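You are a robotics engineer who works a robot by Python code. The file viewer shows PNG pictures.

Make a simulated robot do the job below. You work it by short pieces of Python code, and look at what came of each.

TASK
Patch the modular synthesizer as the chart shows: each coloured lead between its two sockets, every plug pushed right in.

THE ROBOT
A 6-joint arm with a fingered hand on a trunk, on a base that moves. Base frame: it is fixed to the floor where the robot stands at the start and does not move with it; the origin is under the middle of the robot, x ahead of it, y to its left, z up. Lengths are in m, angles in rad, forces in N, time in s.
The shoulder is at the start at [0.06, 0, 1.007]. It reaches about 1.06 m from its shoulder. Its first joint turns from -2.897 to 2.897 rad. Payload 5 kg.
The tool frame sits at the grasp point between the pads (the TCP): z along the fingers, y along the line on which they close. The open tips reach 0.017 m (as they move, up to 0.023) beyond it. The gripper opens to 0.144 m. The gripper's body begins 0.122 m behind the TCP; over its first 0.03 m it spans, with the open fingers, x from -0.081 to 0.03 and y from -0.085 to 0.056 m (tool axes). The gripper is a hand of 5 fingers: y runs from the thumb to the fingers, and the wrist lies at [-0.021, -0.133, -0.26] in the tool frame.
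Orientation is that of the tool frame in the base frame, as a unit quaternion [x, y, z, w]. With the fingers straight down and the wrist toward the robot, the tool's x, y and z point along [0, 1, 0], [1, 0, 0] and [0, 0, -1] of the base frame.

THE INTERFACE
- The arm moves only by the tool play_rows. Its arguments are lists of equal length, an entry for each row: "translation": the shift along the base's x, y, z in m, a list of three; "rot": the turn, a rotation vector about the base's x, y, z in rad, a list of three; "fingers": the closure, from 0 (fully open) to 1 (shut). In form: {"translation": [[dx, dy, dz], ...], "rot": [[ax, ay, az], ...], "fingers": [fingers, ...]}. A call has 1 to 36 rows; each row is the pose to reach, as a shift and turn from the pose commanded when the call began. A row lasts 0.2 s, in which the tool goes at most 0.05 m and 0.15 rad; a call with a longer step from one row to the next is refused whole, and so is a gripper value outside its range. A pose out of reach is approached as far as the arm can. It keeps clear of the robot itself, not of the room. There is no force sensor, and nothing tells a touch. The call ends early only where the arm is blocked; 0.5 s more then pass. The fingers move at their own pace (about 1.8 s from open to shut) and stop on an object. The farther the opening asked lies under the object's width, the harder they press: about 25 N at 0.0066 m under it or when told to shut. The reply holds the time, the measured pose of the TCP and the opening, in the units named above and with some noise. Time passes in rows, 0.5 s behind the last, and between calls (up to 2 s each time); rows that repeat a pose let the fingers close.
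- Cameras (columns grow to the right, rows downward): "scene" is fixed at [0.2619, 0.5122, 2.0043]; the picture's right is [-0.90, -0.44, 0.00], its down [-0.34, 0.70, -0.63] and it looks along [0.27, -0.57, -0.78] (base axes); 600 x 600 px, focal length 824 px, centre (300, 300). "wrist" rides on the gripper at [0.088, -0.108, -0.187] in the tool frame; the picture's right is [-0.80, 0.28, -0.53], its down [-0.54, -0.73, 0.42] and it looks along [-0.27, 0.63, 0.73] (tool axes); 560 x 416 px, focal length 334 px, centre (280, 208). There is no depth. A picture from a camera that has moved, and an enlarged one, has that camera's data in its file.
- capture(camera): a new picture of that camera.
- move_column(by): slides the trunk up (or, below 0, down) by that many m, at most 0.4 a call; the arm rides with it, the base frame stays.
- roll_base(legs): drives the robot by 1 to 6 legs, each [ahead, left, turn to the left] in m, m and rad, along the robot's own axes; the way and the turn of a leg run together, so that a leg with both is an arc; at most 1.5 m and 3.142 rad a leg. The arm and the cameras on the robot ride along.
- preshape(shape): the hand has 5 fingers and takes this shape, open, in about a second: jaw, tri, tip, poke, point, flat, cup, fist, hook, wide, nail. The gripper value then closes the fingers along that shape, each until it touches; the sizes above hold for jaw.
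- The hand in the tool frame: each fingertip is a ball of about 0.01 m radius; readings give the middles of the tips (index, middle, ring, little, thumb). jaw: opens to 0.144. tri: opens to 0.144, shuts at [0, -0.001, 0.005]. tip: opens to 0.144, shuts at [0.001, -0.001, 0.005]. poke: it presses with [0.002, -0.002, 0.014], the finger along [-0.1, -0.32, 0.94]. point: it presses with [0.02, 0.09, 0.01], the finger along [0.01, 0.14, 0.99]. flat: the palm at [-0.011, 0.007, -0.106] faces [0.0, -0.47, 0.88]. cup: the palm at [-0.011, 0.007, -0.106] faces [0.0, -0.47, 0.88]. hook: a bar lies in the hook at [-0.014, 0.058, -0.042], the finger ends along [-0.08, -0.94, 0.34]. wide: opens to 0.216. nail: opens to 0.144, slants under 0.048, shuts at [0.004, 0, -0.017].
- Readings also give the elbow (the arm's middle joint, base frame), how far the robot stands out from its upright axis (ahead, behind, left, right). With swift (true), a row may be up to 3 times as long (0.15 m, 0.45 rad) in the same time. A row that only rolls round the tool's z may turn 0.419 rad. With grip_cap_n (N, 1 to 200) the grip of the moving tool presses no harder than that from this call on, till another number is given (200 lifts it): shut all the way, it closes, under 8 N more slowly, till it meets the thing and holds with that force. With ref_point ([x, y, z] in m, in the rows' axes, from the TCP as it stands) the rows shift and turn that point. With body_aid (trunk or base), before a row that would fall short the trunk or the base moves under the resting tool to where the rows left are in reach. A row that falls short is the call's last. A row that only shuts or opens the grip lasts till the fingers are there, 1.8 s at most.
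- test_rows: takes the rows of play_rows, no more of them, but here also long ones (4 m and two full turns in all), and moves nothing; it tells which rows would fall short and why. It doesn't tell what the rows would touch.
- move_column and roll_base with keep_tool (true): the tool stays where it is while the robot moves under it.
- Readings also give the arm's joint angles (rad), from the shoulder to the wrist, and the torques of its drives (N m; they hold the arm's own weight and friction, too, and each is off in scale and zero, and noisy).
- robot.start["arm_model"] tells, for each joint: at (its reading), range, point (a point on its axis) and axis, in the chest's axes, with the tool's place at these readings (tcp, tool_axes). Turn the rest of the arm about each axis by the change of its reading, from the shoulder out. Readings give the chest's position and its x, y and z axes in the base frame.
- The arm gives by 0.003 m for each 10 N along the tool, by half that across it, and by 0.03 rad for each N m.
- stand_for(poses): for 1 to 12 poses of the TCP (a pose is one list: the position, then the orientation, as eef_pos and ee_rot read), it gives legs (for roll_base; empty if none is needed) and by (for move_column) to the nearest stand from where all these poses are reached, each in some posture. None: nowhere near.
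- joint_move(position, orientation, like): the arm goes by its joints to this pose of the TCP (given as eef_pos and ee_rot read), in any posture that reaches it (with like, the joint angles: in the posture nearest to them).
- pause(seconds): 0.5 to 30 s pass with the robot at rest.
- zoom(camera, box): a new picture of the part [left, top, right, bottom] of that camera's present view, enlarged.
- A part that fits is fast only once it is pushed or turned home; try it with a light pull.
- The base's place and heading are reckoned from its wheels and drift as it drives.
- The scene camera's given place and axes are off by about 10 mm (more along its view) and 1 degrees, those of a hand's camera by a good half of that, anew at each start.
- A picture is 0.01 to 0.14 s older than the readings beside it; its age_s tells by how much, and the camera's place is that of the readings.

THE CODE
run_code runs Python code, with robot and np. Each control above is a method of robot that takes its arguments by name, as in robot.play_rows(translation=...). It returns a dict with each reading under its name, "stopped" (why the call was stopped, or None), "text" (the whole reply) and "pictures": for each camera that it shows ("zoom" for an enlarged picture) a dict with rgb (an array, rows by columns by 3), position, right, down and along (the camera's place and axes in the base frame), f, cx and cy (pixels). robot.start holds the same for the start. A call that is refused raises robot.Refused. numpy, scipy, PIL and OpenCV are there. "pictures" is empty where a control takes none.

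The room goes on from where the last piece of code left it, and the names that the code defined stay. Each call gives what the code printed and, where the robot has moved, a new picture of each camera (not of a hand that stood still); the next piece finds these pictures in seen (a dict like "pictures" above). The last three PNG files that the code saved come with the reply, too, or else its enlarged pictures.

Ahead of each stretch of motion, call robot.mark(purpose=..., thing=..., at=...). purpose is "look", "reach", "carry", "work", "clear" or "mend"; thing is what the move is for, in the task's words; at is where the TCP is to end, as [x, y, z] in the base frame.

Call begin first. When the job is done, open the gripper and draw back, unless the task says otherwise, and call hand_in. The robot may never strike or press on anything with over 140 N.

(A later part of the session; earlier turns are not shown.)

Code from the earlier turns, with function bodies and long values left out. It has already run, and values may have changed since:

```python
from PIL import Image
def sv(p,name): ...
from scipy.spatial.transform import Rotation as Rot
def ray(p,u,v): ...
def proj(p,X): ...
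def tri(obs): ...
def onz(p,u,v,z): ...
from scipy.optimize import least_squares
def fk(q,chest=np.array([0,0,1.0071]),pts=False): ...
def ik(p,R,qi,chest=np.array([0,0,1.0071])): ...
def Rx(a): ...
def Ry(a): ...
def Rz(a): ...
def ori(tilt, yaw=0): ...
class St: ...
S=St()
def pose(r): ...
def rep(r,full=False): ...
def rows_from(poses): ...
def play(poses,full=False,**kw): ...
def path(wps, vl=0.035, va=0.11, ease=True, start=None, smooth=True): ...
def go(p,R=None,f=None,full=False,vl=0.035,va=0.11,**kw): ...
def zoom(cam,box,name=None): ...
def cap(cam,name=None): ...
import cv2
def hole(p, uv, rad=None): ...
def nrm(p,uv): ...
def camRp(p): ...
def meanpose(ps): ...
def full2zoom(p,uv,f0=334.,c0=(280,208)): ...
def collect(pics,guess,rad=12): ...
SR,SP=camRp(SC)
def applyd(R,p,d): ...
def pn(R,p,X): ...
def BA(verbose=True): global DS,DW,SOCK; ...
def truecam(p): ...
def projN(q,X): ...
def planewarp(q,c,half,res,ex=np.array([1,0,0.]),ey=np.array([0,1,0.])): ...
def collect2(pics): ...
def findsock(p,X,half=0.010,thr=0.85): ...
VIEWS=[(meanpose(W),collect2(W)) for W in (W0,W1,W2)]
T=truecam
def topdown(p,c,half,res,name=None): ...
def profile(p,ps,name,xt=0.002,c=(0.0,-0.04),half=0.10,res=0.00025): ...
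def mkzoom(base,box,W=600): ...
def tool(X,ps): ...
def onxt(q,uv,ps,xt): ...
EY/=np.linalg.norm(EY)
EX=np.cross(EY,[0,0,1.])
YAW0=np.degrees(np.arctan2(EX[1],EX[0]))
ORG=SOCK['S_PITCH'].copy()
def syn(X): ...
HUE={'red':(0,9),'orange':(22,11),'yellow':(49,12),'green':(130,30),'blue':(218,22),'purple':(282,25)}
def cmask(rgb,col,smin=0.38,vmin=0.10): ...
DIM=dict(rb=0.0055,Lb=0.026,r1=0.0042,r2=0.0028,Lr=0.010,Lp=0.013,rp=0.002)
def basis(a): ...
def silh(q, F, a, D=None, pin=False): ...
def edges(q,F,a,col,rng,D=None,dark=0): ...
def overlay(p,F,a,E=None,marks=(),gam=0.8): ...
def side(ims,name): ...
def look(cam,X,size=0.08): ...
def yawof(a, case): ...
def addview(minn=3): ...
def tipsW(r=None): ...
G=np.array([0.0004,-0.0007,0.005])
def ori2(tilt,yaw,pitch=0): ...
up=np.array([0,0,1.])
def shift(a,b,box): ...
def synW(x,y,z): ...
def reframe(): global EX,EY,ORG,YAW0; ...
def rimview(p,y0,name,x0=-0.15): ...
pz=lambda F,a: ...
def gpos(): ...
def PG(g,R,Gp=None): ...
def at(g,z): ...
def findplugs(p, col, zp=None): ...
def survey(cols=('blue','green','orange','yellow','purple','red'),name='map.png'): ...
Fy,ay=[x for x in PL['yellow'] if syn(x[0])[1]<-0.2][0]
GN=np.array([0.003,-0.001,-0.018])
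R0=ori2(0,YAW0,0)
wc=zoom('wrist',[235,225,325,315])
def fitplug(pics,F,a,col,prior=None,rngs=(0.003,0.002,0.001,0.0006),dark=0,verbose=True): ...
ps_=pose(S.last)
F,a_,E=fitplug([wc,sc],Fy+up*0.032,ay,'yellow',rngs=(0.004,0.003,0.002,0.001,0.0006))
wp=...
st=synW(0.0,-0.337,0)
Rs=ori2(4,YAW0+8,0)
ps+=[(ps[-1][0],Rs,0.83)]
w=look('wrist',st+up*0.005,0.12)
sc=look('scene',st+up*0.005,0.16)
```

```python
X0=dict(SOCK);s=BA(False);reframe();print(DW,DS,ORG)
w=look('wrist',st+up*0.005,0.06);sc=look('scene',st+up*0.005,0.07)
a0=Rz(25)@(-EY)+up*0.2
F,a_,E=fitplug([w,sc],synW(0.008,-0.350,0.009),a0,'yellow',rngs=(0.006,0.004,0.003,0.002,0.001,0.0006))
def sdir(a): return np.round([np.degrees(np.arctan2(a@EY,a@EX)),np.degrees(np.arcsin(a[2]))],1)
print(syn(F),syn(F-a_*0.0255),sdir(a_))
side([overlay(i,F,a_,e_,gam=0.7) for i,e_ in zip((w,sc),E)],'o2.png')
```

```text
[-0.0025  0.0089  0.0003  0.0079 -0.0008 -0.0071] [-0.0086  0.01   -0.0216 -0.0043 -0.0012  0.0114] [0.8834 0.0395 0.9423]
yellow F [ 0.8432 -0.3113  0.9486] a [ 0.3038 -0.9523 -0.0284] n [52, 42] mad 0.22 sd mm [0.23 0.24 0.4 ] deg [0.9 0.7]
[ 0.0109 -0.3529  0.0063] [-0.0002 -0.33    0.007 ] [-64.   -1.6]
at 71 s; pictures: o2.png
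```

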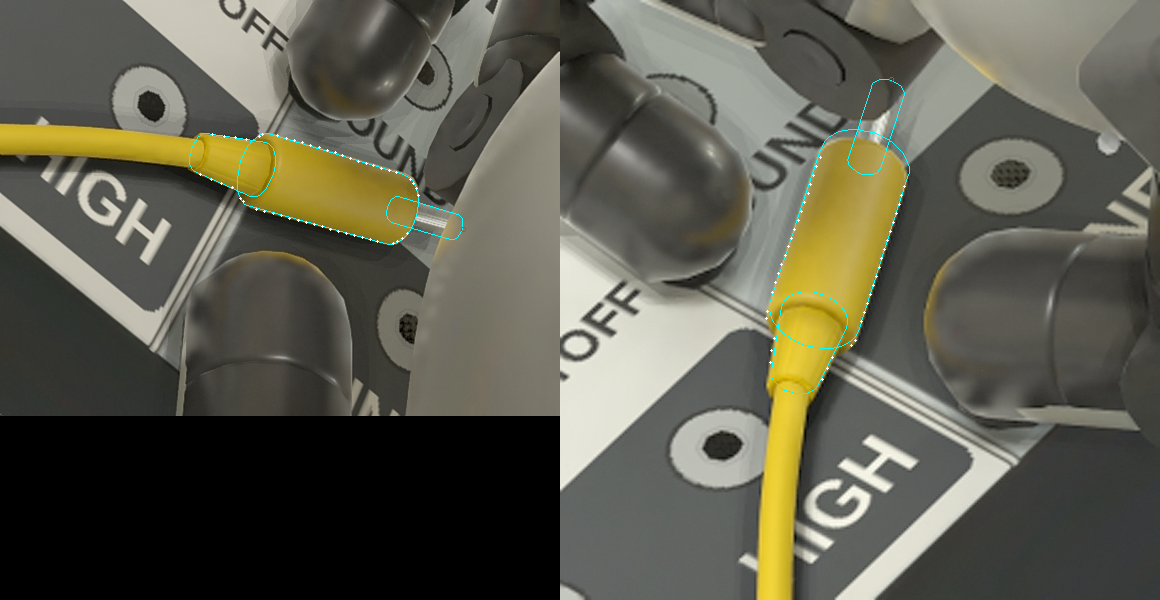

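```python
def check(ps,q=None):
    q=np.array(S.last['joint angles']) if q is None else q;Q=[q];em=0
    for p,R,f in ps:
        q,e=ik(p,R,q);Q.append(q);em=max(em,e)
    Q=np.array(Q);print('rows',len(ps),'ikerr',round(em,4),'max step',np.abs(np.diff(Q,axis=0)).max(0).round(2),'min|q6|',np.abs(Q[:,5]).min().round(2),'end',Q[-1].round(2))
    return Q[-1]
Fy,ay=F.copy(),a_.copy();ay[2]=0;ay/=np.linalg.norm(ay)
PZ=0.9432
gp=at(Fy-ay*0.016,PZ+0.0112)
Rg=ori2(56,yawof(ay,'A'),2);print(yawof(ay,'A'),syn(gp))
robot.mark(purpose='clear',thing='yellow lead, right plug',at=(S.p+up*0.04-EX*0.03).tolist())
ps=path([(S.p+up*0.016-EX*0.002,S.R,0.83),(S.p+up*0.045-EX*0.03,ori2(18,YAW0+10),0.83)],vl=0.018)
q=check(ps)
r=play(ps)
robot.mark(purpose='reach',thing='yellow lead, right plug',at=PG(gp,Rg).tolist())
r=robot.preshape(shape='tip');S.f=0.0
ps=path([(PG(gp+up*0.035-EX*0.015,ori2(42,YAW0+18)),ori2(42,YAW0+18),0.8),(PG(gp+up*0.016,Rg),Rg,0.86)],vl=0.015,va=0.09)
check(ps,q)
r=play(ps,True)
w=look('wrist',gp,0.08)
pzp=lambda F,a:np.array([(F[2]-(ORG[2]+0.0056))/0.0006,a[2]/0.01])
F,a_,E=fitplug([w],Fy,ay,'yellow',prior=lambda F,a:np.r_[(F-Fy)@ay/0.001,a[2]/0.01])
tw=tipsW();print([syn(t) for t in tw],syn(F-a_*0.016),sdir(a_))
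overlay(w,F,a_,E[0],tw,gam=0.7).save('o.png')
```

```text
17.69133739947928 [ 0.0039 -0.3385  0.0121]
rows 6 ikerr 0.0 max step [0.02 0.07 0.   0.1  0.06 0.08 0.04] min|q6| 0.8 end [ 0.37  0.64  0.    1.1  -0.2   0.8  -0.72]
t 72.5 p [ 0.8045 -0.2929  0.9809] err [ 0.   0.1 -0.3] rerr [-0.06 -0.03  0.21] open 0.0251 stopped None
rows 11 ikerr 0.0 max step [0.02 0.02 0.   0.06 0.3  0.08 0.28] min|q6| 0.29 end [ 0.24  0.55  0.    1.5  -1.76  0.29  0.58]
t 77.3 p [ 0.8374 -0.2925  0.9726] err [-0.3 -0.4 -1. ] rerr [ 0.26 -0.05 -0.09] open 0.0218 stopped None
 q [0.236, 0.546, 0.0, 1.506, -1.751, 0.29, 0.576] tq [1.22, -29.95, 1.32, -18.92, -0.48, 0.57, 0.32] chest [0.0009, 0.0005, 1.0055] 
 tips [[0.0018, 0.0187, 0.0061], [-0.0136, -0.0069, -0.0672], [-0.0362, -0.0101, -0.0788], [-0.0517, -0.0102, -0.0883], [0.0003, -0.0218, 0.0044]]
yellow F [ 0.8547 -0.3075  0.9466] a [ 0.6402 -0.7682  0.0003] n [5] mad 0.24 sd mm [4.63 1.68 5.83] deg [2.7 1.8]
[array([ 0.0213, -0.3305,  0.026 ]), array([-0.0155, -0.3477,  0.0267])] [ 0.0099 -0.3368  0.0043] [-41.9   0. ]
at 77 s; pictures: scene, wrist, o.png
```

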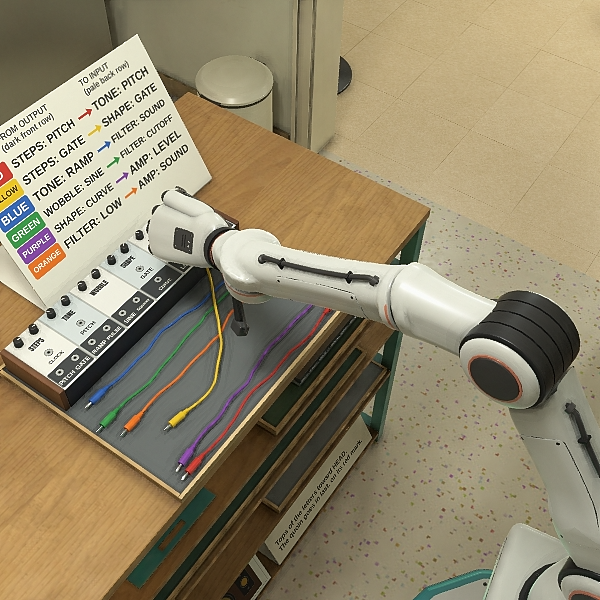

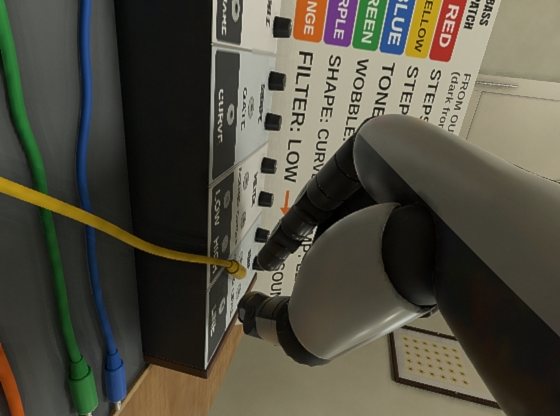

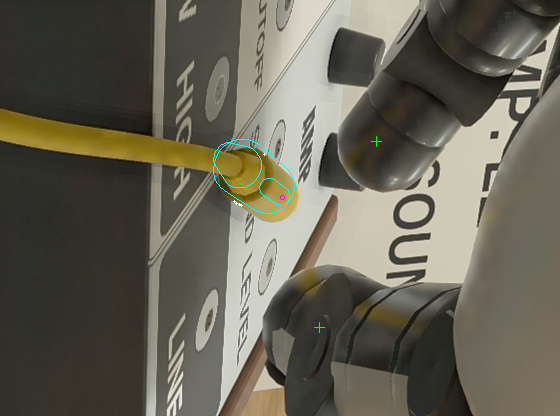

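```python
def cmask(rgb,col,smin=0.35,vmin=0.10):
    h=cv2.cvtColor(rgb.astype(np.float32)/255,cv2.COLOR_RGB2HSV)
    c,w=HUE[col]
    if col=='yellow': smin=max(smin,0.5)
    if col=='orange': smin=max(smin,0.62)
    return (np.abs((h[...,0]-c+180)%360-180)<w)&(h[...,1]>smin)&(h[...,2]>vmin)
w0=w
Xr=onz(T(w0),245,177,ORG[2]+0.0054);Xf=onz(T(w0),274,197,ORG[2]+0.0054);print(syn(Xr),syn(Xf))
w=look('wrist',Xr,0.045)
best=[]
for dy in (-0.008,0,0.008):
  for dr in (-60,-48,-36):
    a0=Rz(dr)@EX;o,d=ray(T(w0),245,177)
    F0=Xr+d*dy+a0*0.0255
    F,a_,E=fitplug([w],F0,a0,'yellow',prior=lambda F,a:np.array([(F[2]-a[2]*0.0255-ORG[2]-0.0054)/0.0007,a[2]/0.15]),verbose=False)
    print(dy,dr,len(E[0]),syn(F-a_*0.016),sdir(a_));best.append((len(E[0]),F,a_,E))
_,F,a_,E=max(best,key=lambda x:x[0])
overlay(w,F,a_,E[0],gam=0.7).resize((1120,832)).save('o.png')
```

```text
[ 0.0017 -0.3317  0.0054] [ 0.0217 -0.3494  0.0054]
-0.008 -60 0 [-0.0094 -0.3142  0.0054] [-44.6   0. ]
-0.008 -48 0 [-0.0227 -0.3062  0.0052] [-34.9  -1. ]
-0.008 -36 44 [ 0.0067 -0.3362  0.0063] [-44.    4.3]
0 -60 9 [-0.0061 -0.3226  0.0072] [-53.4   9.9]
0 -48 12 [-0.0087 -0.3184  0.0052] [-36.4  -1.3]
0 -36 44 [ 0.0071 -0.3363  0.006 ] [-43.5   2.8]
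0.008 -60 15 [-0.0067 -0.3229  0.0075] [-54.8  12. ]
0.008 -48 36 [ 0.0101 -0.3385  0.0049] [-42.1  -0.7]
0.008 -36 44 [ 0.0077 -0.3367  0.0057] [-42.9   1.4]
at 77 s; pictures: o.png
```

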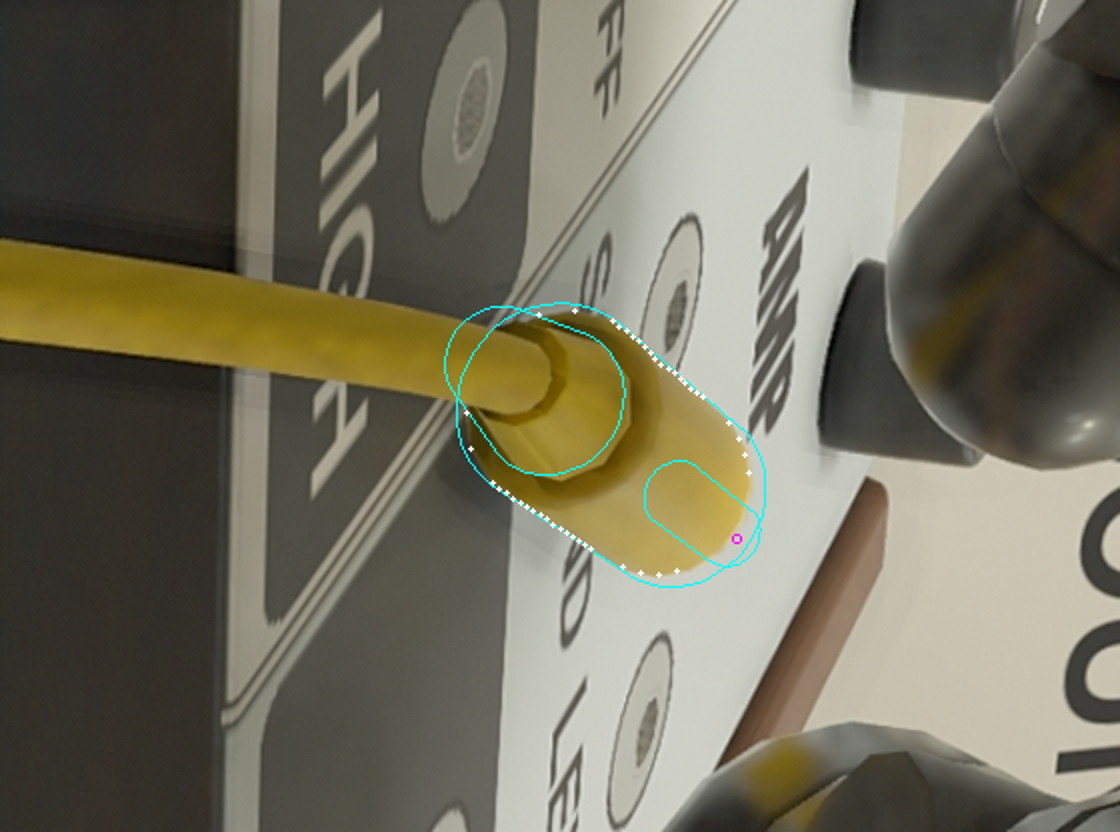

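```python
g1=at(synW(0.0078,-0.3368,0),PZ+0.0112)
R1=Rg
ps=path([(PG(g1+up*0.010,R1),R1,0.86),(PG(g1,R1),R1,0.86)],vl=0.007)
ps+=[(PG(g1,R1),R1,0.985)]
r=play(ps,True,grip_cap_n=2.5)
wa=zoom('wrist',[225,235,305,325])
robot.mark(purpose='work',thing='yellow lead, right plug: slide it to the panel edge for a centred grip',at=PG(at(synW(-0.0245,-0.333,0),PZ+0.0054),ori2(57,YAW0+8,19.5)).tolist())
R2=ori2(57,YAW0+8,2);g2=at(synW(-0.0245,-0.333,0),PZ+0.0112)
ps=path([(PG(g2,R2),R2,0.985)],vl=0.008,va=0.08)
check(ps)
r=play(ps,True)
wb=zoom('wrist',[225,235,305,325])
side([overlay(i,None,None,gam=0.7) for i in (wa,wb)],'o.png')
```

```text
t 80.6 p [ 0.8416 -0.2913  0.9577] err [-0.1 -0.3  0.1] rerr [ 0.26 -0.05 -0.09] open 0.0066 stopped None
 q [0.234, 0.574, 0.0, 1.504, -1.848, 0.297, 0.675] tq [1.39, -29.26, 1.48, -18.51, -0.44, 0.85, 0.35] chest [0.0009, 0.0005, 1.0055] 
 tips [[0.001, 0.0124, 0.0061], [-0.0119, -0.0055, -0.0731], [-0.0347, -0.01, -0.0854], [-0.0519, -0.0109, -0.0933], [-0.0001, -0.0133, 0.004]]
rows 6 ikerr 0.0 max step [0.03 0.01 0.   0.02 0.04 0.11 0.05] min|q6| 0.3 end [ 0.12  0.62  0.    1.44 -1.7   0.74  0.47]
t 82.2 p [ 0.8124 -0.2823  0.9582] err [0.8 0.2 0.7] rerr [-0.11  0.18  0.02] open 0.0057 stopped None
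 q [0.122, 0.62, 0.0, 1.44, -1.695, 0.738, 0.464] tq [0.57, -26.31, 1.5, -14.84, -0.63, 0.73, 0.47] chest [0.0014, 0.0005, 1.0065] 
 tips [[0.0007, 0.0134, 0.0059], [-0.0118, -0.0047, -0.0735], [-0.0347, -0.01, -0.0854], [-0.0519, -0.0109, -0.0933], [0.0008, -0.0104, 0.0042]]
at 83 s; pictures: scene, wrist, o.png
```

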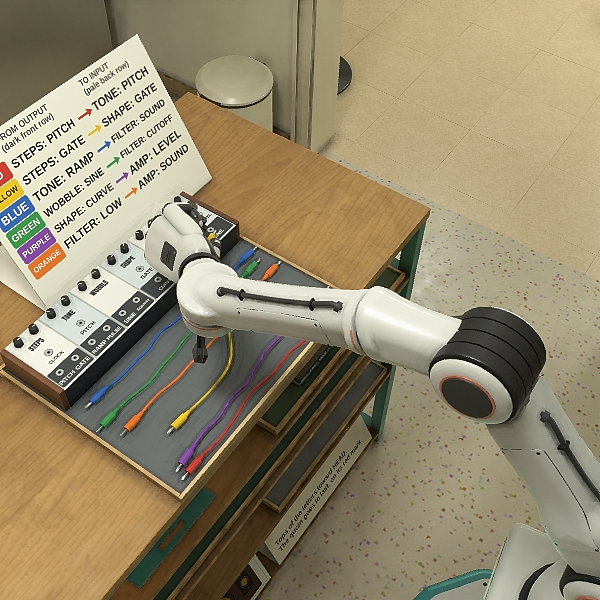

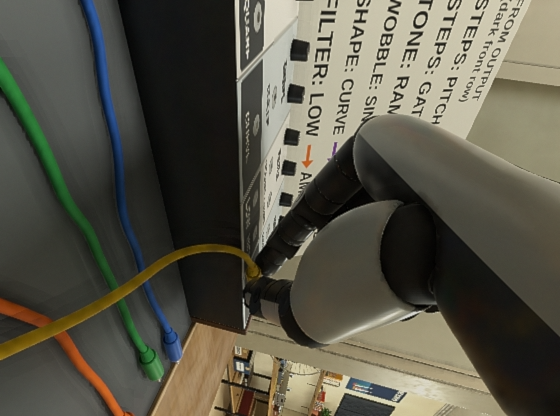

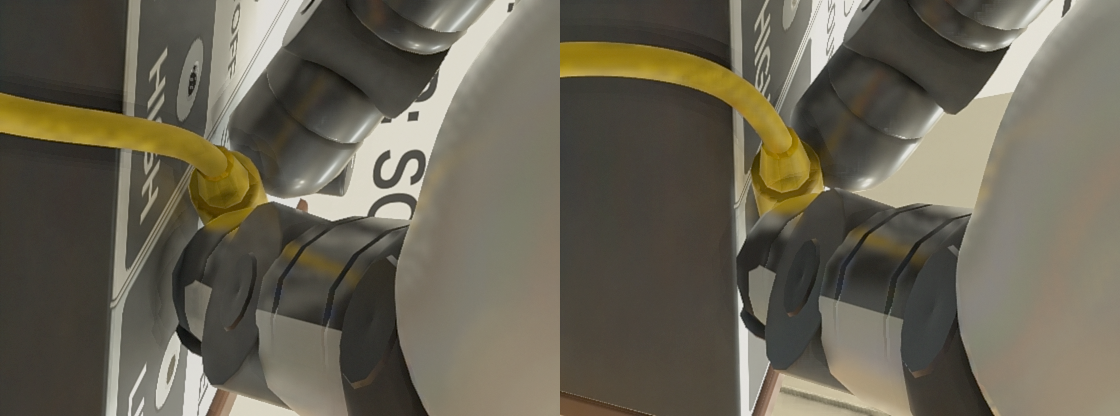

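```python
w=zoom('wrist',[232,250,282,300])
q=T(w);Pn,Rn=pose(S.last)
o,d=ray(T(wb),227,172)
# rear face centre: along the ray, 9.5 mm behind the pinch
a0=Rz(YAW0+8-90)@np.array([1,0,0.]);gm=Pn+Rn@G
t=((gm-a0*0.0095)-o)@a0/(d@a0);Xr=o+d*t;print('rear',syn(Xr),'pinch',syn(gm),[syn(t) for t in tipsW()])
edge=[synW(-0.028,y,0) for y in np.arange(-0.40,-0.28,0.01)]
overlay(w,Xr+a0*0.0255,a0,None,tipsW()+edge,gam=0.6).resize((1120,832)).save('o.png')
```

```text
rear [-0.0258 -0.3234  0.0075] pinch [-0.0237 -0.3327  0.0128] [array([-0.0097, -0.3313,  0.0125]), array([-0.0335, -0.3332,  0.0126])]
at 83 s; pictures: o.png
```

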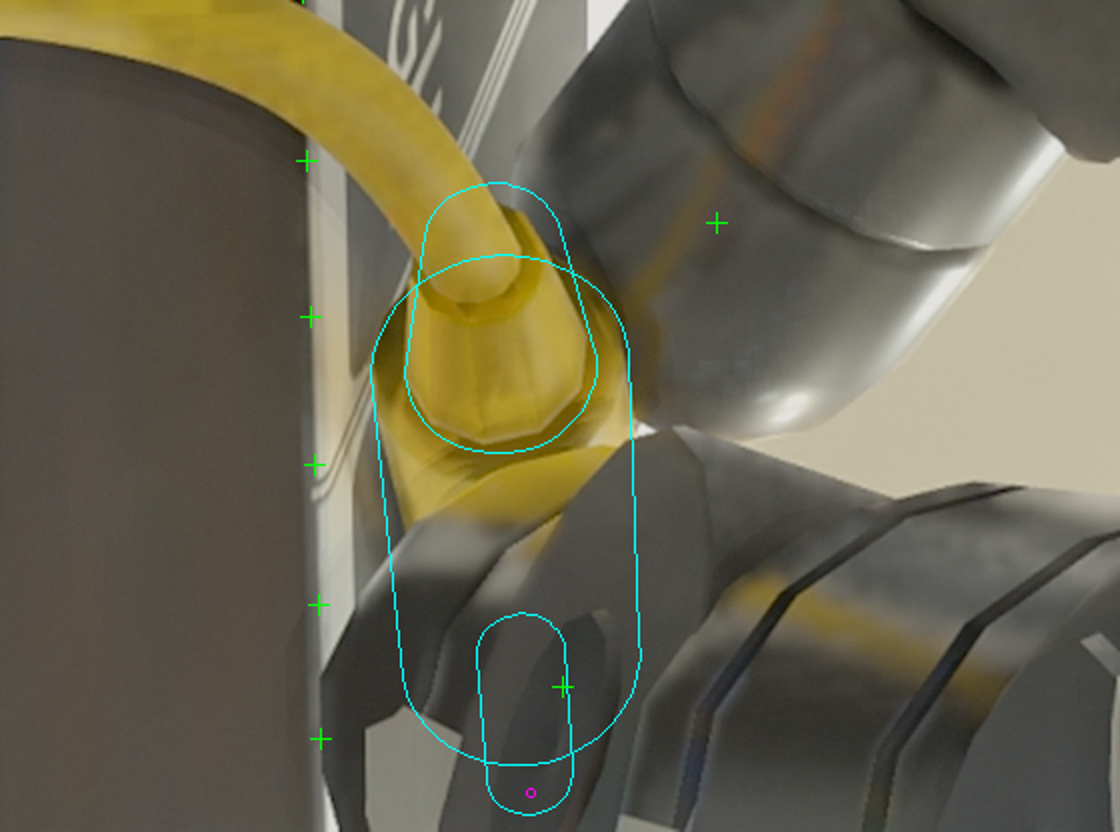

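```python
R3=ori2(57,YAW0+11,19.5);g3=at(synW(-0.0255,-0.333,0),0.9488)
ps=path([(PG(g3,R3),R3,0.95)],va=0.08)
ps[0]=(ps[0][0],ps[0][1],0.95);ps=[(p,R,0.95) for p,R,f in ps]
check(ps)
r=play(ps,True)
wa=zoom('wrist',[225,235,305,325])
r=play([(S.p,S.R,1.0)],True,grip_cap_n=10)
wb=zoom('wrist',[225,235,305,325])
side([overlay(i,None,None,gam=0.6) for i in (wa,wb)],'o.png')
```

```text
rows 6 ikerr 0.0 max step [0.01 0.02 0.   0.06 0.17 0.03 0.2 ] min|q6| 0.72 end [ 0.15  0.57  0.    1.68 -2.38  0.79  1.28]
t 84.5 p [ 0.8103 -0.2804  0.9535] err [0.9 2.  1.6] rerr [ 0.18  0.12 -0.07] open 0.0082 stopped None
 q [0.148, 0.562, 0.0, 1.681, -2.368, 0.787, 1.269] tq [0.79, -26.72, 1.51, -14.49, -0.65, 1.97, 0.45] chest [0.0014, 0.0005, 1.0065] 
 tips [[0.0011, 0.0147, 0.0059], [-0.0127, -0.0043, -0.0668], [-0.0349, -0.01, -0.0789], [-0.052, -0.0119, -0.0861], [-0.0003, -0.0144, 0.0035]]
t 85.8 p [ 0.8105 -0.2802  0.9537] err [1.1 2.2 1.8] rerr [ 0.04  0.13 -0.1 ] open 0.0056 stopped None
 q [0.148, 0.564, 0.0, 1.681, -2.37, 0.791, 1.271] tq [1.56, -26.49, 1.53, -14.95, -0.66, 2.05, 0.42] chest [0.0013, 0.0005, 1.0065] 
 tips [[0.0003, 0.013, 0.0062], [-0.0122, -0.0049, -0.0739], [-0.035, -0.0105, -0.0846], [-0.0513, -0.0113, -0.0941], [0.0002, -0.0127, 0.0044]]
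at 86 s; pictures: scene, wrist, o.png
```

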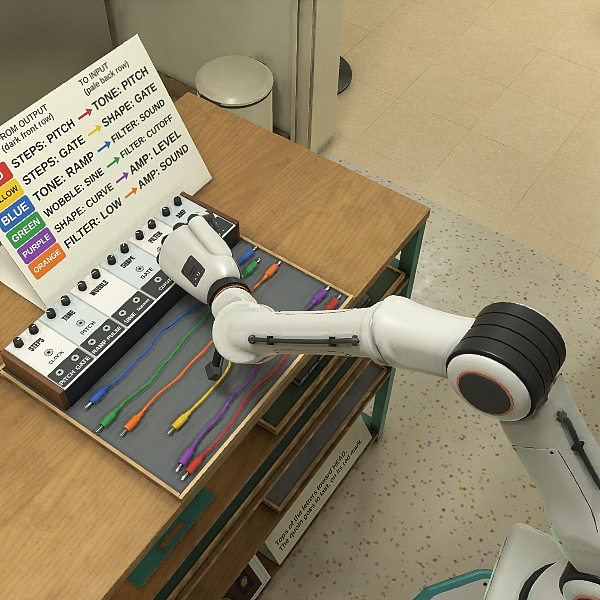

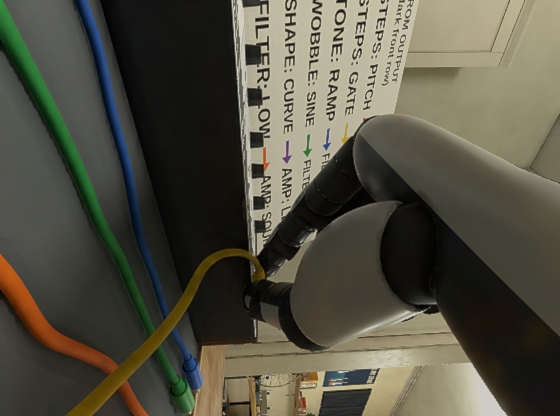

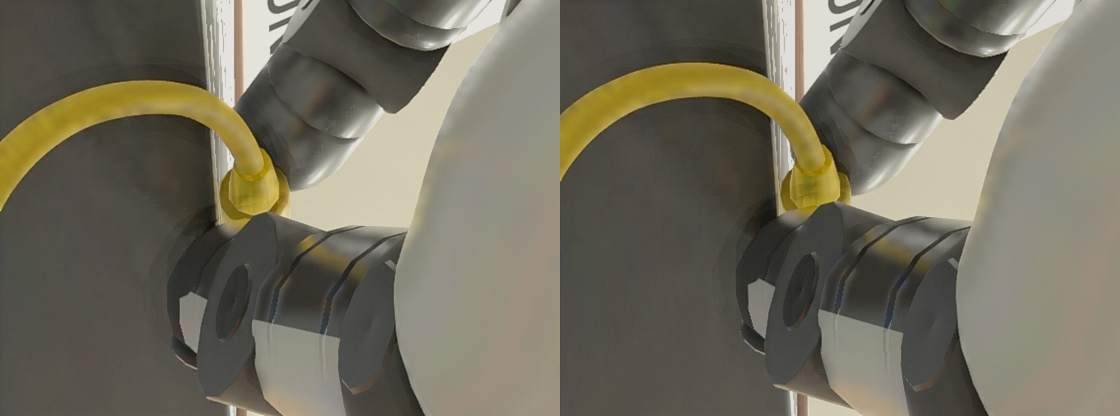

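```python
def tipd(r=None):
    t=np.array((r or S.last)['fingertips']);return np.linalg.norm(t[0]-t[4])
Ri=ori2(-33,YAW0-15,0)
hov=SOCK['H_GATE']+up*0.050
robot.mark(purpose='carry',thing='yellow lead, right plug to SHAPE: GATE',at=PG(SOCK['H_GATE']+up*0.017,Ri).tolist())
Rm=ori2(50,YAW0+6,14)
r=play(path([(PG(g3+up*0.025+EY*0.008,Rm),Rm,1.0)],vl=0.012),True,grip_cap_n=15)
wa=zoom('wrist',[225,235,305,325]);print(tipd())
if tipd()>0.021:
    ps=path([(PG(hov,Ri),Ri,1.0)],vl=0.02,va=0.11);check(ps)
    r=play(ps,True)
    wb=zoom('wrist',[225,235,305,325]);sc=look('scene',hov-up*0.015,0.11)
    side([overlay(i,None,None,gam=0.6) for i in (wa,wb)],'o.png');sv(sc,'o2.png')
```

```text
t 87.2 p [ 0.8127 -0.2753  0.9766] err [ 1.6 -0.5 -0.8] rerr [ 0.01 -0.19 -0.04] open 0.0053 stopped None
 q [0.14, 0.534, 0.0, 1.553, -1.883, 0.668, 0.89] tq [1.15, -29.47, 1.49, -17.88, -1.27, 0.81, 0.4] chest [0.0014, 0.0004, 1.0065] 
 tips [[0.0007, 0.0117, 0.0055], [-0.0122, -0.0034, -0.0839], [-0.0358, -0.0061, -0.0929], [-0.0522, -0.0076, -0.1003], [0.0002, -0.0127, 0.0044]]
0.024429899713261205
rows 16 ikerr 0.0 max step [0.02 0.04 0.   0.05 0.24 0.06 0.16] min|q6| 0.51 end [ 0.42  0.86  0.    0.82  0.37  0.98 -0.36]
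t 90.7 p [ 0.8907 -0.1934  0.9961] err [ 1.  -0.3 -0.3] rerr [-0.02  0.15  0.14] open 0.005 stopped None
 q [0.419, 0.857, 0.0, 0.819, 0.368, 0.988, -0.354] tq [1.35, -35.57, 1.49, -18.78, 1.07, -1.21, 0.05] chest [0.0016, -0.0008, 1.0077] 
 tips [[0.0007, 0.0117, 0.0055], [-0.0122, -0.0034, -0.0839], [-0.0358, -0.0061, -0.0929], [-0.0522, -0.0076, -0.1003], [0.0002, -0.0127, 0.0044]]
at 91 s; pictures: scene, wrist, o.png, o2.png
```

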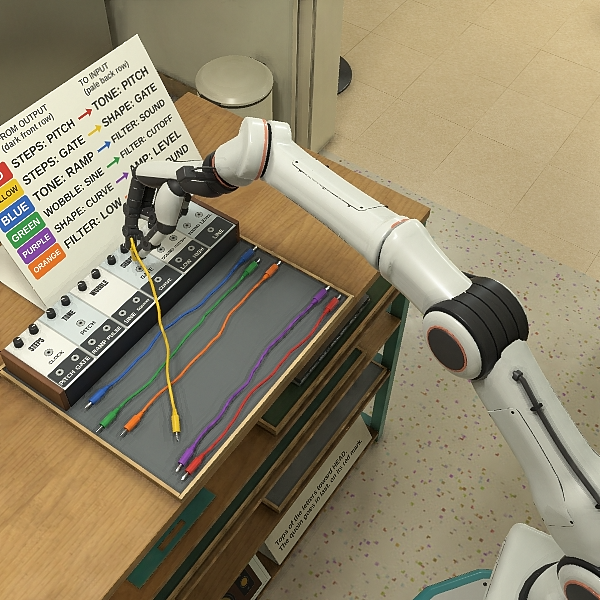

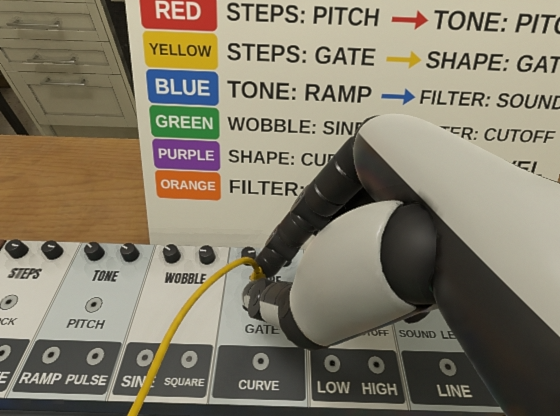

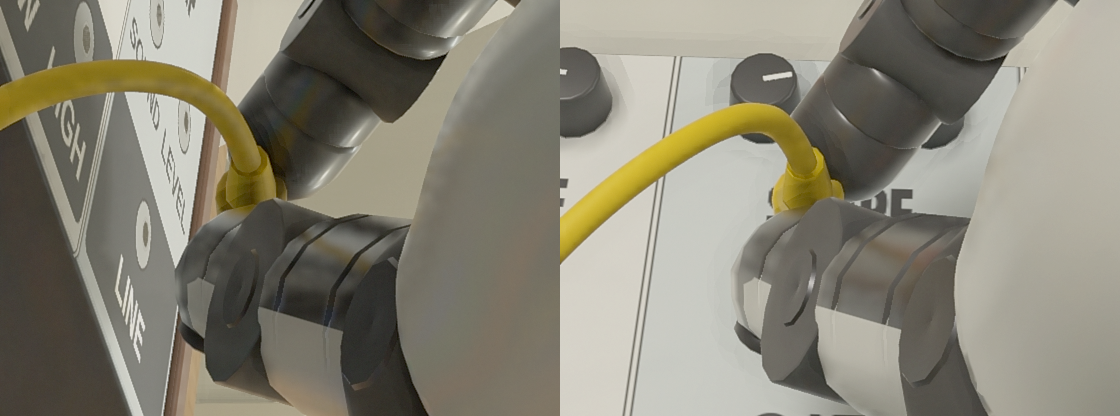

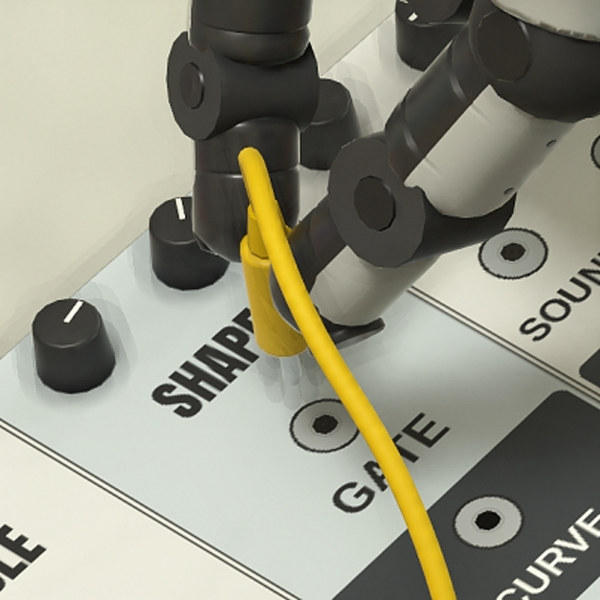

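```python
addview();X0=dict(SOCK);s=BA(False);reframe();print(DW,DS,ORG)
Pn,Rn=pose(S.last);gm=Pn+Rn@G
w=look('wrist',gm,0.04);sc=look('scene',gm-up*0.012,0.055)
res_=[]
for dx in (0,0.003):
  for dy in (0,0.003):
    F,a_,E=fitplug([w,sc],gm-up*0.016+EX*dx+EY*dy,-up,'yellow',rngs=(0.004,0.003,0.002,0.001,0.0006),verbose=False)
    print([len(e) for e in E],tool(F,(Pn,Rn)),Rn.T@a_,a_);res_.append((sum(len(e) for e in E),F,a_,E))
_,F,a_,E=max(res_,key=lambda x:x[0])
side([overlay(i,F,a_,e_,[SOCK['H_GATE']],gam=0.9) for i,e_ in zip((w,sc),E)],'o2.png')
g_=sc['rgb'].astype(float);Image.fromarray(np.clip((g_-120)*2.2,0,255).astype(np.uint8)).save('o.png')
```

```text
sockets seen ['RAMP', 'PULSE', 'T_PITCH', 'SINE', 'SQUARE', 'HIGH', 'LOW', 'CURVE']
[-0.0036  0.0093  0.0008  0.0075 -0.0011 -0.0079] [-0.0082  0.0108 -0.021  -0.0054 -0.0003  0.0099] [0.8835 0.04   0.9423]
[12, 36] [-0.0093 -0.0002  0.0265] [-0.5434  0.0488  0.838 ] [ 0.0425 -0.019  -0.9989]
[12, 36] [-0.0093 -0.0002  0.0265] [-0.5426  0.0467  0.8387] [ 0.0409 -0.0172 -0.999 ]
[10, 34] [-0.0122  0.0052  0.0264] [-0.6048  0.2456  0.7576] [ 0.1859 -0.1839 -0.9652]
[12, 39] [-0.009  -0.0005  0.0264] [-0.5375  0.0348  0.8425] [ 0.0325 -0.0067 -0.9995]
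at 91 s; pictures: o2.png, o.png
```

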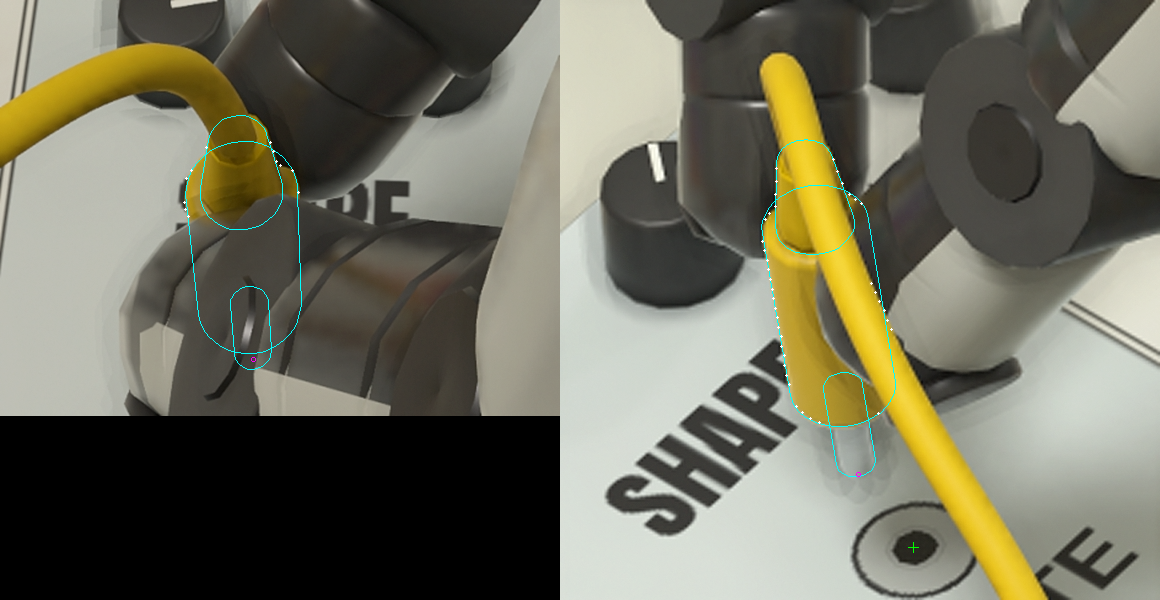

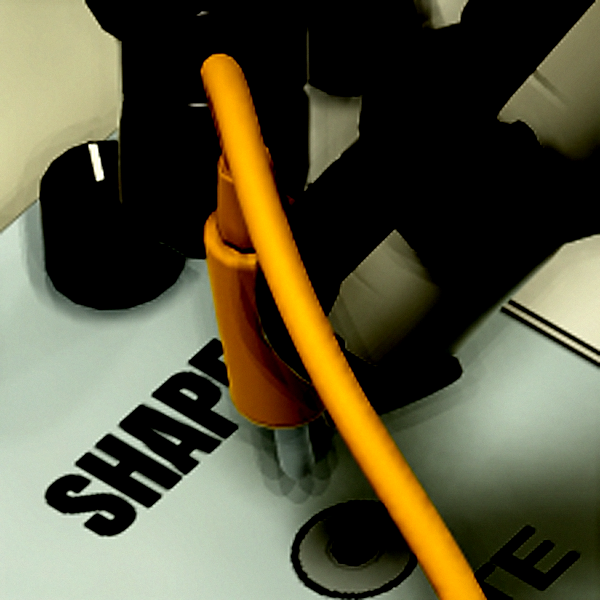

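```python
DVS={}
def key(p): return tuple(np.round(np.r_[p['position'],p['along']],4))
def truecam(p):
    R,t=camRp(p);R=Rot.from_matrix(R).as_matrix()
    isscene=np.linalg.norm(t-SP)<1e-3
    if not isscene and key(p) in DVS: R,t=applyd(R,t,DVS[key(p)])
    R,t=applyd(R,t,DS if isscene else DW)
    q=dict(p);q['right'],q['down'],q['along'],q['position']=R[:,0],R[:,1],R[:,2],t
    return q
T=truecam
def localize(add=False):
    n0=len(VIEWS);pics=addview(2)
    if len(VIEWS)==n0: return None
    (Rv,pv),ob=VIEWS[-1]
    if not add: VIEWS.pop()
    def f(d):
        R,p=applyd(*applyd(Rv,pv,d),DW)
        return np.concatenate([d[:3]/0.002,d[3:]/0.0008]+[(pn(R,p,SOCK[k])-o)/(0.15/334) for k,o in ob.items()])
    s=least_squares(f,np.zeros(6),loss='soft_l1',x_scale=0.001)
    DVS[key(pics[0])]=s.x
    print('dv mrad/mm',(s.x*1000).round(1),'rms',np.sqrt((s.fun[6:]**2).mean()).round(2))
    return s.x
def handpose():
    # tool pose consistent with the corrected wrist camera
    p=cap('wrist');Pn,Rn=pose(S.last)
    if key(p) not in DVS: return Pn,Rn
    R0_,t0=camRp(p);R0_=Rot.from_matrix(R0_).as_matrix();R1_,t1=applyd(R0_,t0,DVS[key(p)])
    dR=R1_@R0_.T
    return t1+dR@(Pn-t0),dR@Rn
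def measure(col,sock,Ft,at_,cams=('wrist','scene'),loc=True,prior=None,rngs=(0.003,0.002,0.001,0.0006),name='o2.png'):
    if loc: localize()
    Pn,Rn=handpose();F0=Pn+Rn@Ft;a0=Rn@at_
    pics=[look(c,F0-a0*0.008,0.06) for c in cams]
    pr=lambda F,a:np.r_[((Rn.T@(F-a*0.019-Pn))[1]-G[1])/0.0008,(Rn.T@a)[1]/0.06, [] if prior is None else prior(Rn.T@(F-Pn),Rn.T@a)]
    F,a,E=fitplug(pics,F0,a0,col,prior=pr,rngs=rngs)
    tip=F+a*DIM['Lp'];Ft,at_=Rn.T@(F-Pn),Rn.T@a
    d=(Ft-G)@at_
    print('tool F',Ft,'a',at_,'pinch from front',round(d*1000,1),'offset',((Ft-G-d*at_)*1000).round(1))
    if sock: print('tip-socket mm (syn)',((syn(tip)-syn(SOCK[sock]))*1000).round(2),'tilt deg',np.degrees([a@EX,a@EY]).round(1))
    side([overlay(i,F,a,e_,[SOCK[sock]] if sock else [],gam=0.9) for i,e_ in zip(pics,E)],name)
    S.pics=pics
    return Ft,at_,F,a
def align(F,a,sock,h,gain=1.0):
    # commanded pose that puts the tip h above the socket with the axis upright
    ax=np.cross(a,-up);dR=Rot.from_rotvec(gain*ax/np.linalg.norm(ax)*np.arcsin(np.linalg.norm(ax))).as_matrix()
    Pn,Rn=handpose();tip=F+a*DIM['Lp']
    Pnew=SOCK[sock]+up*h+dR@(Pn-tip)
    return S.p+(Pnew-Pn),dR@S.R
Ft,at_,F,a_=measure('yellow','H_GATE',tool(F,(Pn,Rn)),Rn.T@a_)
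P_,R_=align(F,a_,'H_GATE',0.0035)
r=go(P_,R_,vl=0.008,va=0.05,full=True)
Ft,at_,F,a_=measure('yellow','H_GATE',Ft,at_)
```

```text
sockets seen ['RAMP', 'PULSE', 'T_PITCH', 'SINE', 'SQUARE', 'HIGH', 'LOW', 'CURVE']
dv mrad/mm [-0.4 -0.2 -0.2 -0.  -0.  -0.7] rms 0.1
yellow F [ 0.8927 -0.1869  0.9693] a [ 0.0325 -0.0079 -0.9994] n [13, 36] mad 0.22 sd mm [0.34 0.36 0.5 ] deg [0.9 0.3]
tool F [-0.0091 -0.0001  0.0267] a [-0.5384  0.0357  0.842 ] pinch from front 23.4 offset [ 3.1 -0.2  2. ]
tip-socket mm (syn) [ 2.54  3.21 12.99] tilt deg [ 1.9 -0.2]
t 92.0 p [ 0.8884 -0.1981  0.9866] err [ 0.4 -1.8 -0.3] rerr [-0.06 -0.31  0.04] open 0.0048 stopped None
 q [0.424, 0.88, 0.0, 0.794, 0.344, 1.018, -0.346] tq [0.44, -34.96, 1.33, -19.25, 0.98, -0.96, 0.13] chest [0.0016, -0.0008, 1.0077] 
 tips [[0.0027, 0.0116, 0.0065], [-0.0122, -0.0034, -0.0839], [-0.0358, -0.0061, -0.0929], [-0.0522, -0.0076, -0.1003], [0.0002, -0.0127, 0.0044]]
sockets seen ['RAMP', 'PULSE', 'T_PITCH', 'SINE', 'SQUARE', 'HIGH', 'LOW', 'CURVE']
dv mrad/mm [-0.2 -0.5 -0.7 -0.5 -0.4 -0.9] rms 0.21
yellow F [ 0.8893 -0.1902  0.9603] a [ 0.0028  0.006  -1.    ] n [12, 38] mad 0.28 sd mm [0.34 0.37 0.49] deg [1.  0.3]
tool F [-0.0087 -0.001   0.0267] a [-0.535   0.0281  0.8444] pinch from front 23.2 offset [ 3.3 -1.   2.1]
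tip-socket mm (syn) [-0.74 -0.49  4.03] tilt deg [0.1 0.4]
at 92 s; pictures: scene, wrist, o2.png
```

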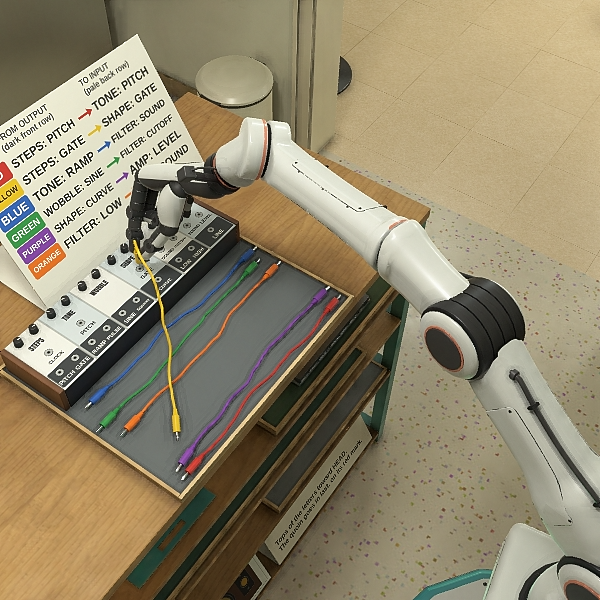

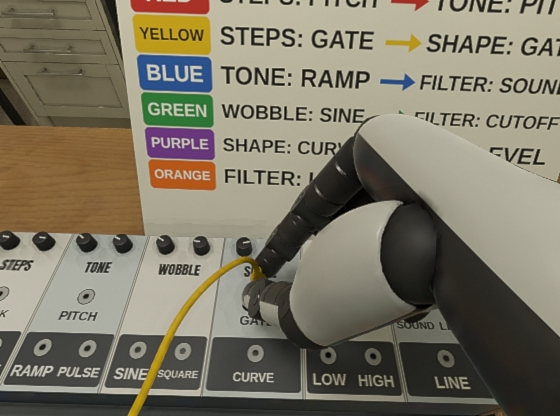

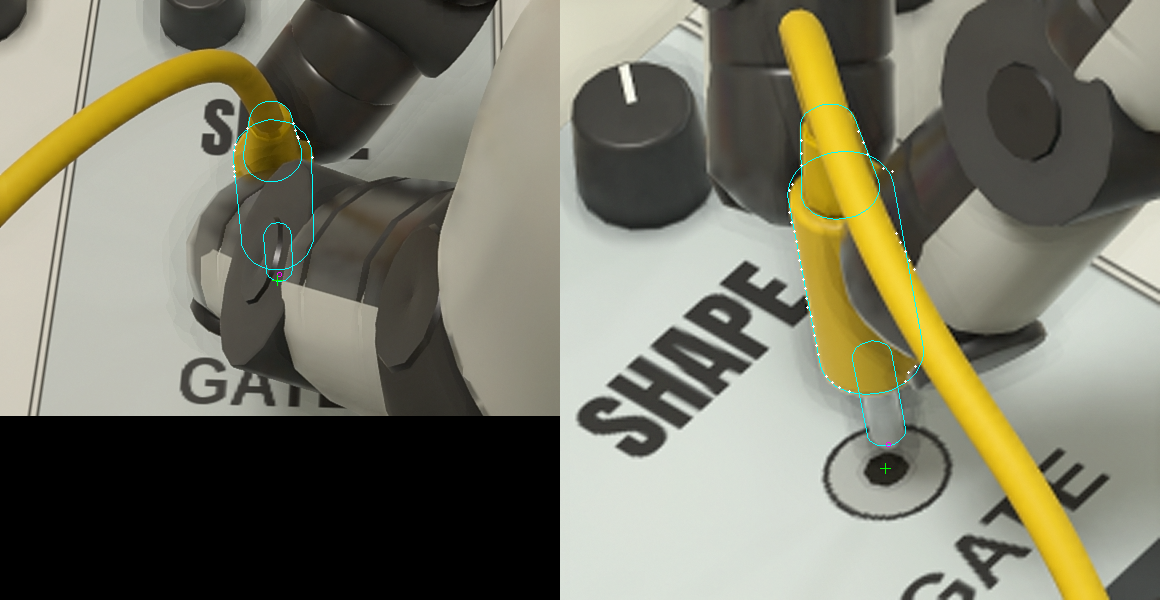

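```python
robot.mark(purpose='work',thing='yellow plug into SHAPE: GATE',at=(S.p-up*0.019).tolist())
c=EX*0.0007+EY*0.0005
r=play([(S.p+c-up*d,S.R,1.0) for d in (0.002,0.0045,0.007,0.0095)],True)
Ft,at_,F,a_=measure('yellow','H_GATE',Ft,at_)
```

```text
t 93.1 p [ 0.8904 -0.1967  0.9783] err [ 1.6 -0.8  0.9] rerr [-0.11 -0.43 -0.06] open 0.0048 stopped None
 q [0.422, 0.881, 0.0, 0.813, 0.361, 0.997, -0.354] tq [0.95, -33.07, 1.57, -17.72, 0.77, -0.88, -0.06] chest [0.0014, -0.0008, 1.0078] 
 tips [[0.0027, 0.0116, 0.0065], [-0.0122, -0.0034, -0.0839], [-0.0358, -0.0061, -0.0929], [-0.0522, -0.0076, -0.1003], [0.0007, -0.0132, 0.0042]]
sockets seen ['RAMP', 'PULSE', 'T_PITCH', 'SINE', 'SQUARE', 'HIGH', 'LOW', 'CURVE']
dv mrad/mm [ 0.2  1.  -0.6 -0.1 -0.1  0.3] rms 0.26
yellow F [ 0.8905 -0.1899  0.9513] a [ 0.0041 -0.025  -0.9997] n [12, 35] mad 0.3 sd mm [0.35 0.35 0.45] deg [1.  0.3]
tool F [-0.0092 -0.0022  0.0261] a [-0.5575  0.0385  0.8293] pinch from front 22.8 offset [ 3.1 -2.4  2.2]
tip-socket mm (syn) [ 0.48 -0.42 -4.96] tilt deg [ 0.4 -1.4]
at 93 s; pictures: scene, wrist, o2.png
```

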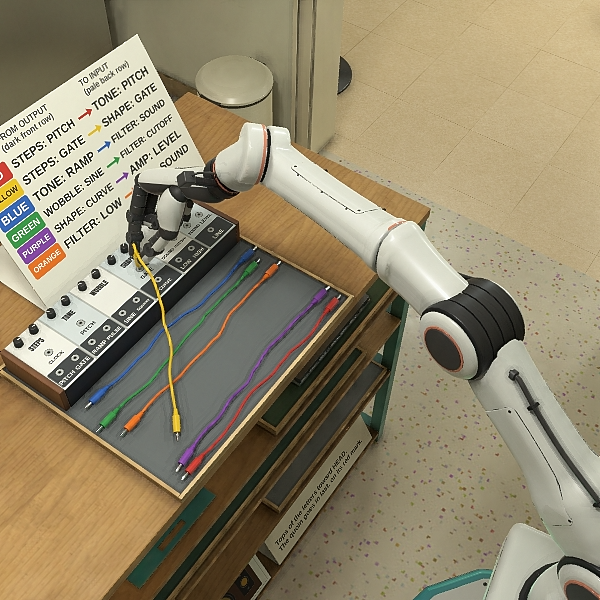

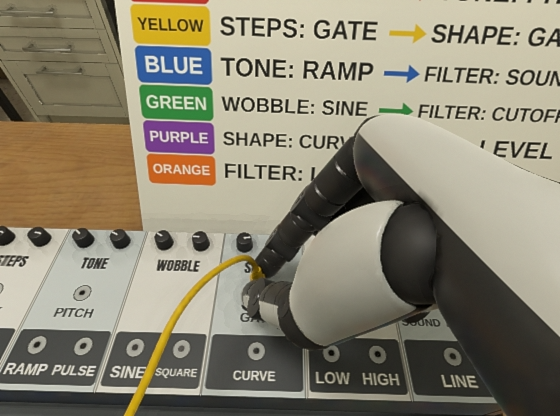

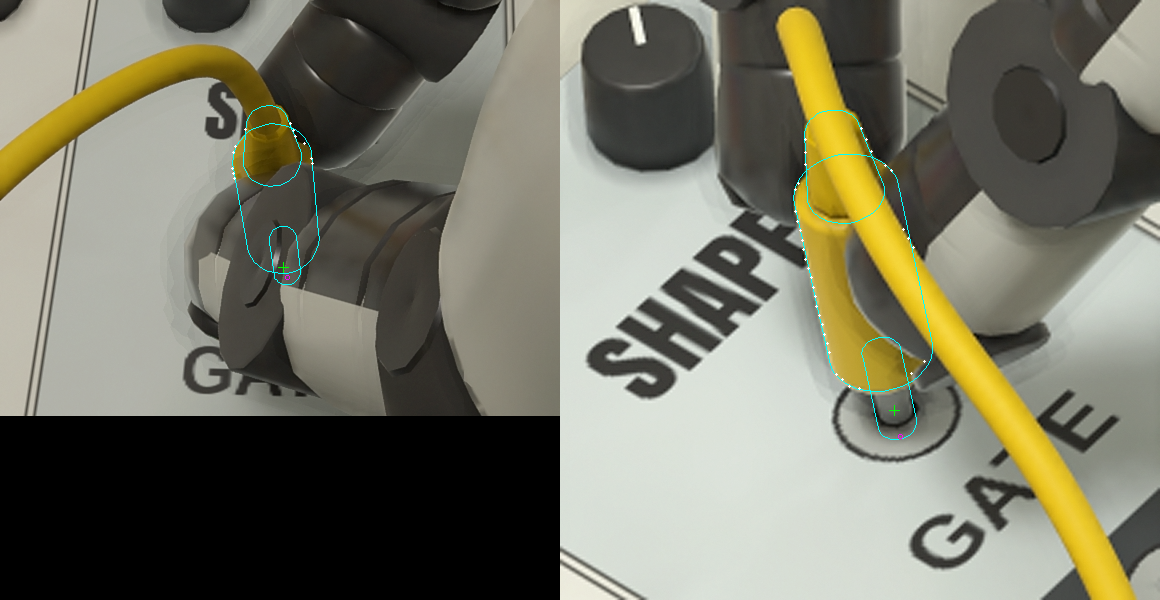

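```python
c=-EX*0.0005
r=play([(S.p+c-up*d,S.R,1.0) for d in (0.003,0.006,0.009,0.0115,0.013)],True)
Ft,at_,F,a_=measure('yellow','H_GATE',Ft-at_*0.002,at_)
```

```text
t 94.5 p [ 0.8884 -0.1962  0.9673] err [ 0.1 -0.4  2.9] rerr [ 0.23 -0.08 -0.03] open 0.0052 stopped None
 q [0.424, 0.89, 0.0, 0.82, 0.374, 0.986, -0.361] tq [0.6, -29.99, 1.28, -14.74, 0.23, -0.71, -0.2] chest [0.0012, -0.0007, 1.0077] 
 tips [[0.0027, 0.0116, 0.0065], [-0.0122, -0.0034, -0.0839], [-0.0358, -0.0061, -0.0929], [-0.0522, -0.0076, -0.1003], [0.0007, -0.0132, 0.0042]]
sockets seen ['RAMP', 'PULSE', 'T_PITCH', 'SINE', 'SQUARE', 'LINE', 'HIGH', 'CURVE']
dv mrad/mm [-0.3  0.5 -1.1  0.2  0.3  0.3] rms 0.34
yellow F [ 0.89   -0.1895  0.9424] a [-0.0049 -0.001  -1.    ] n [14, 28] mad 0.23 sd mm [0.32 0.33 0.48] deg [0.9 0.3]
tool F [-0.0073 -0.0003  0.0244] a [-0.5447  0.0291  0.8381] pinch from front 20.5 offset [ 3.5 -0.2  2.3]
tip-socket mm (syn) [ -0.24   0.18 -13.82] tilt deg [-0.3 -0.1]
at 95 s; pictures: scene, wrist, o2.png
```

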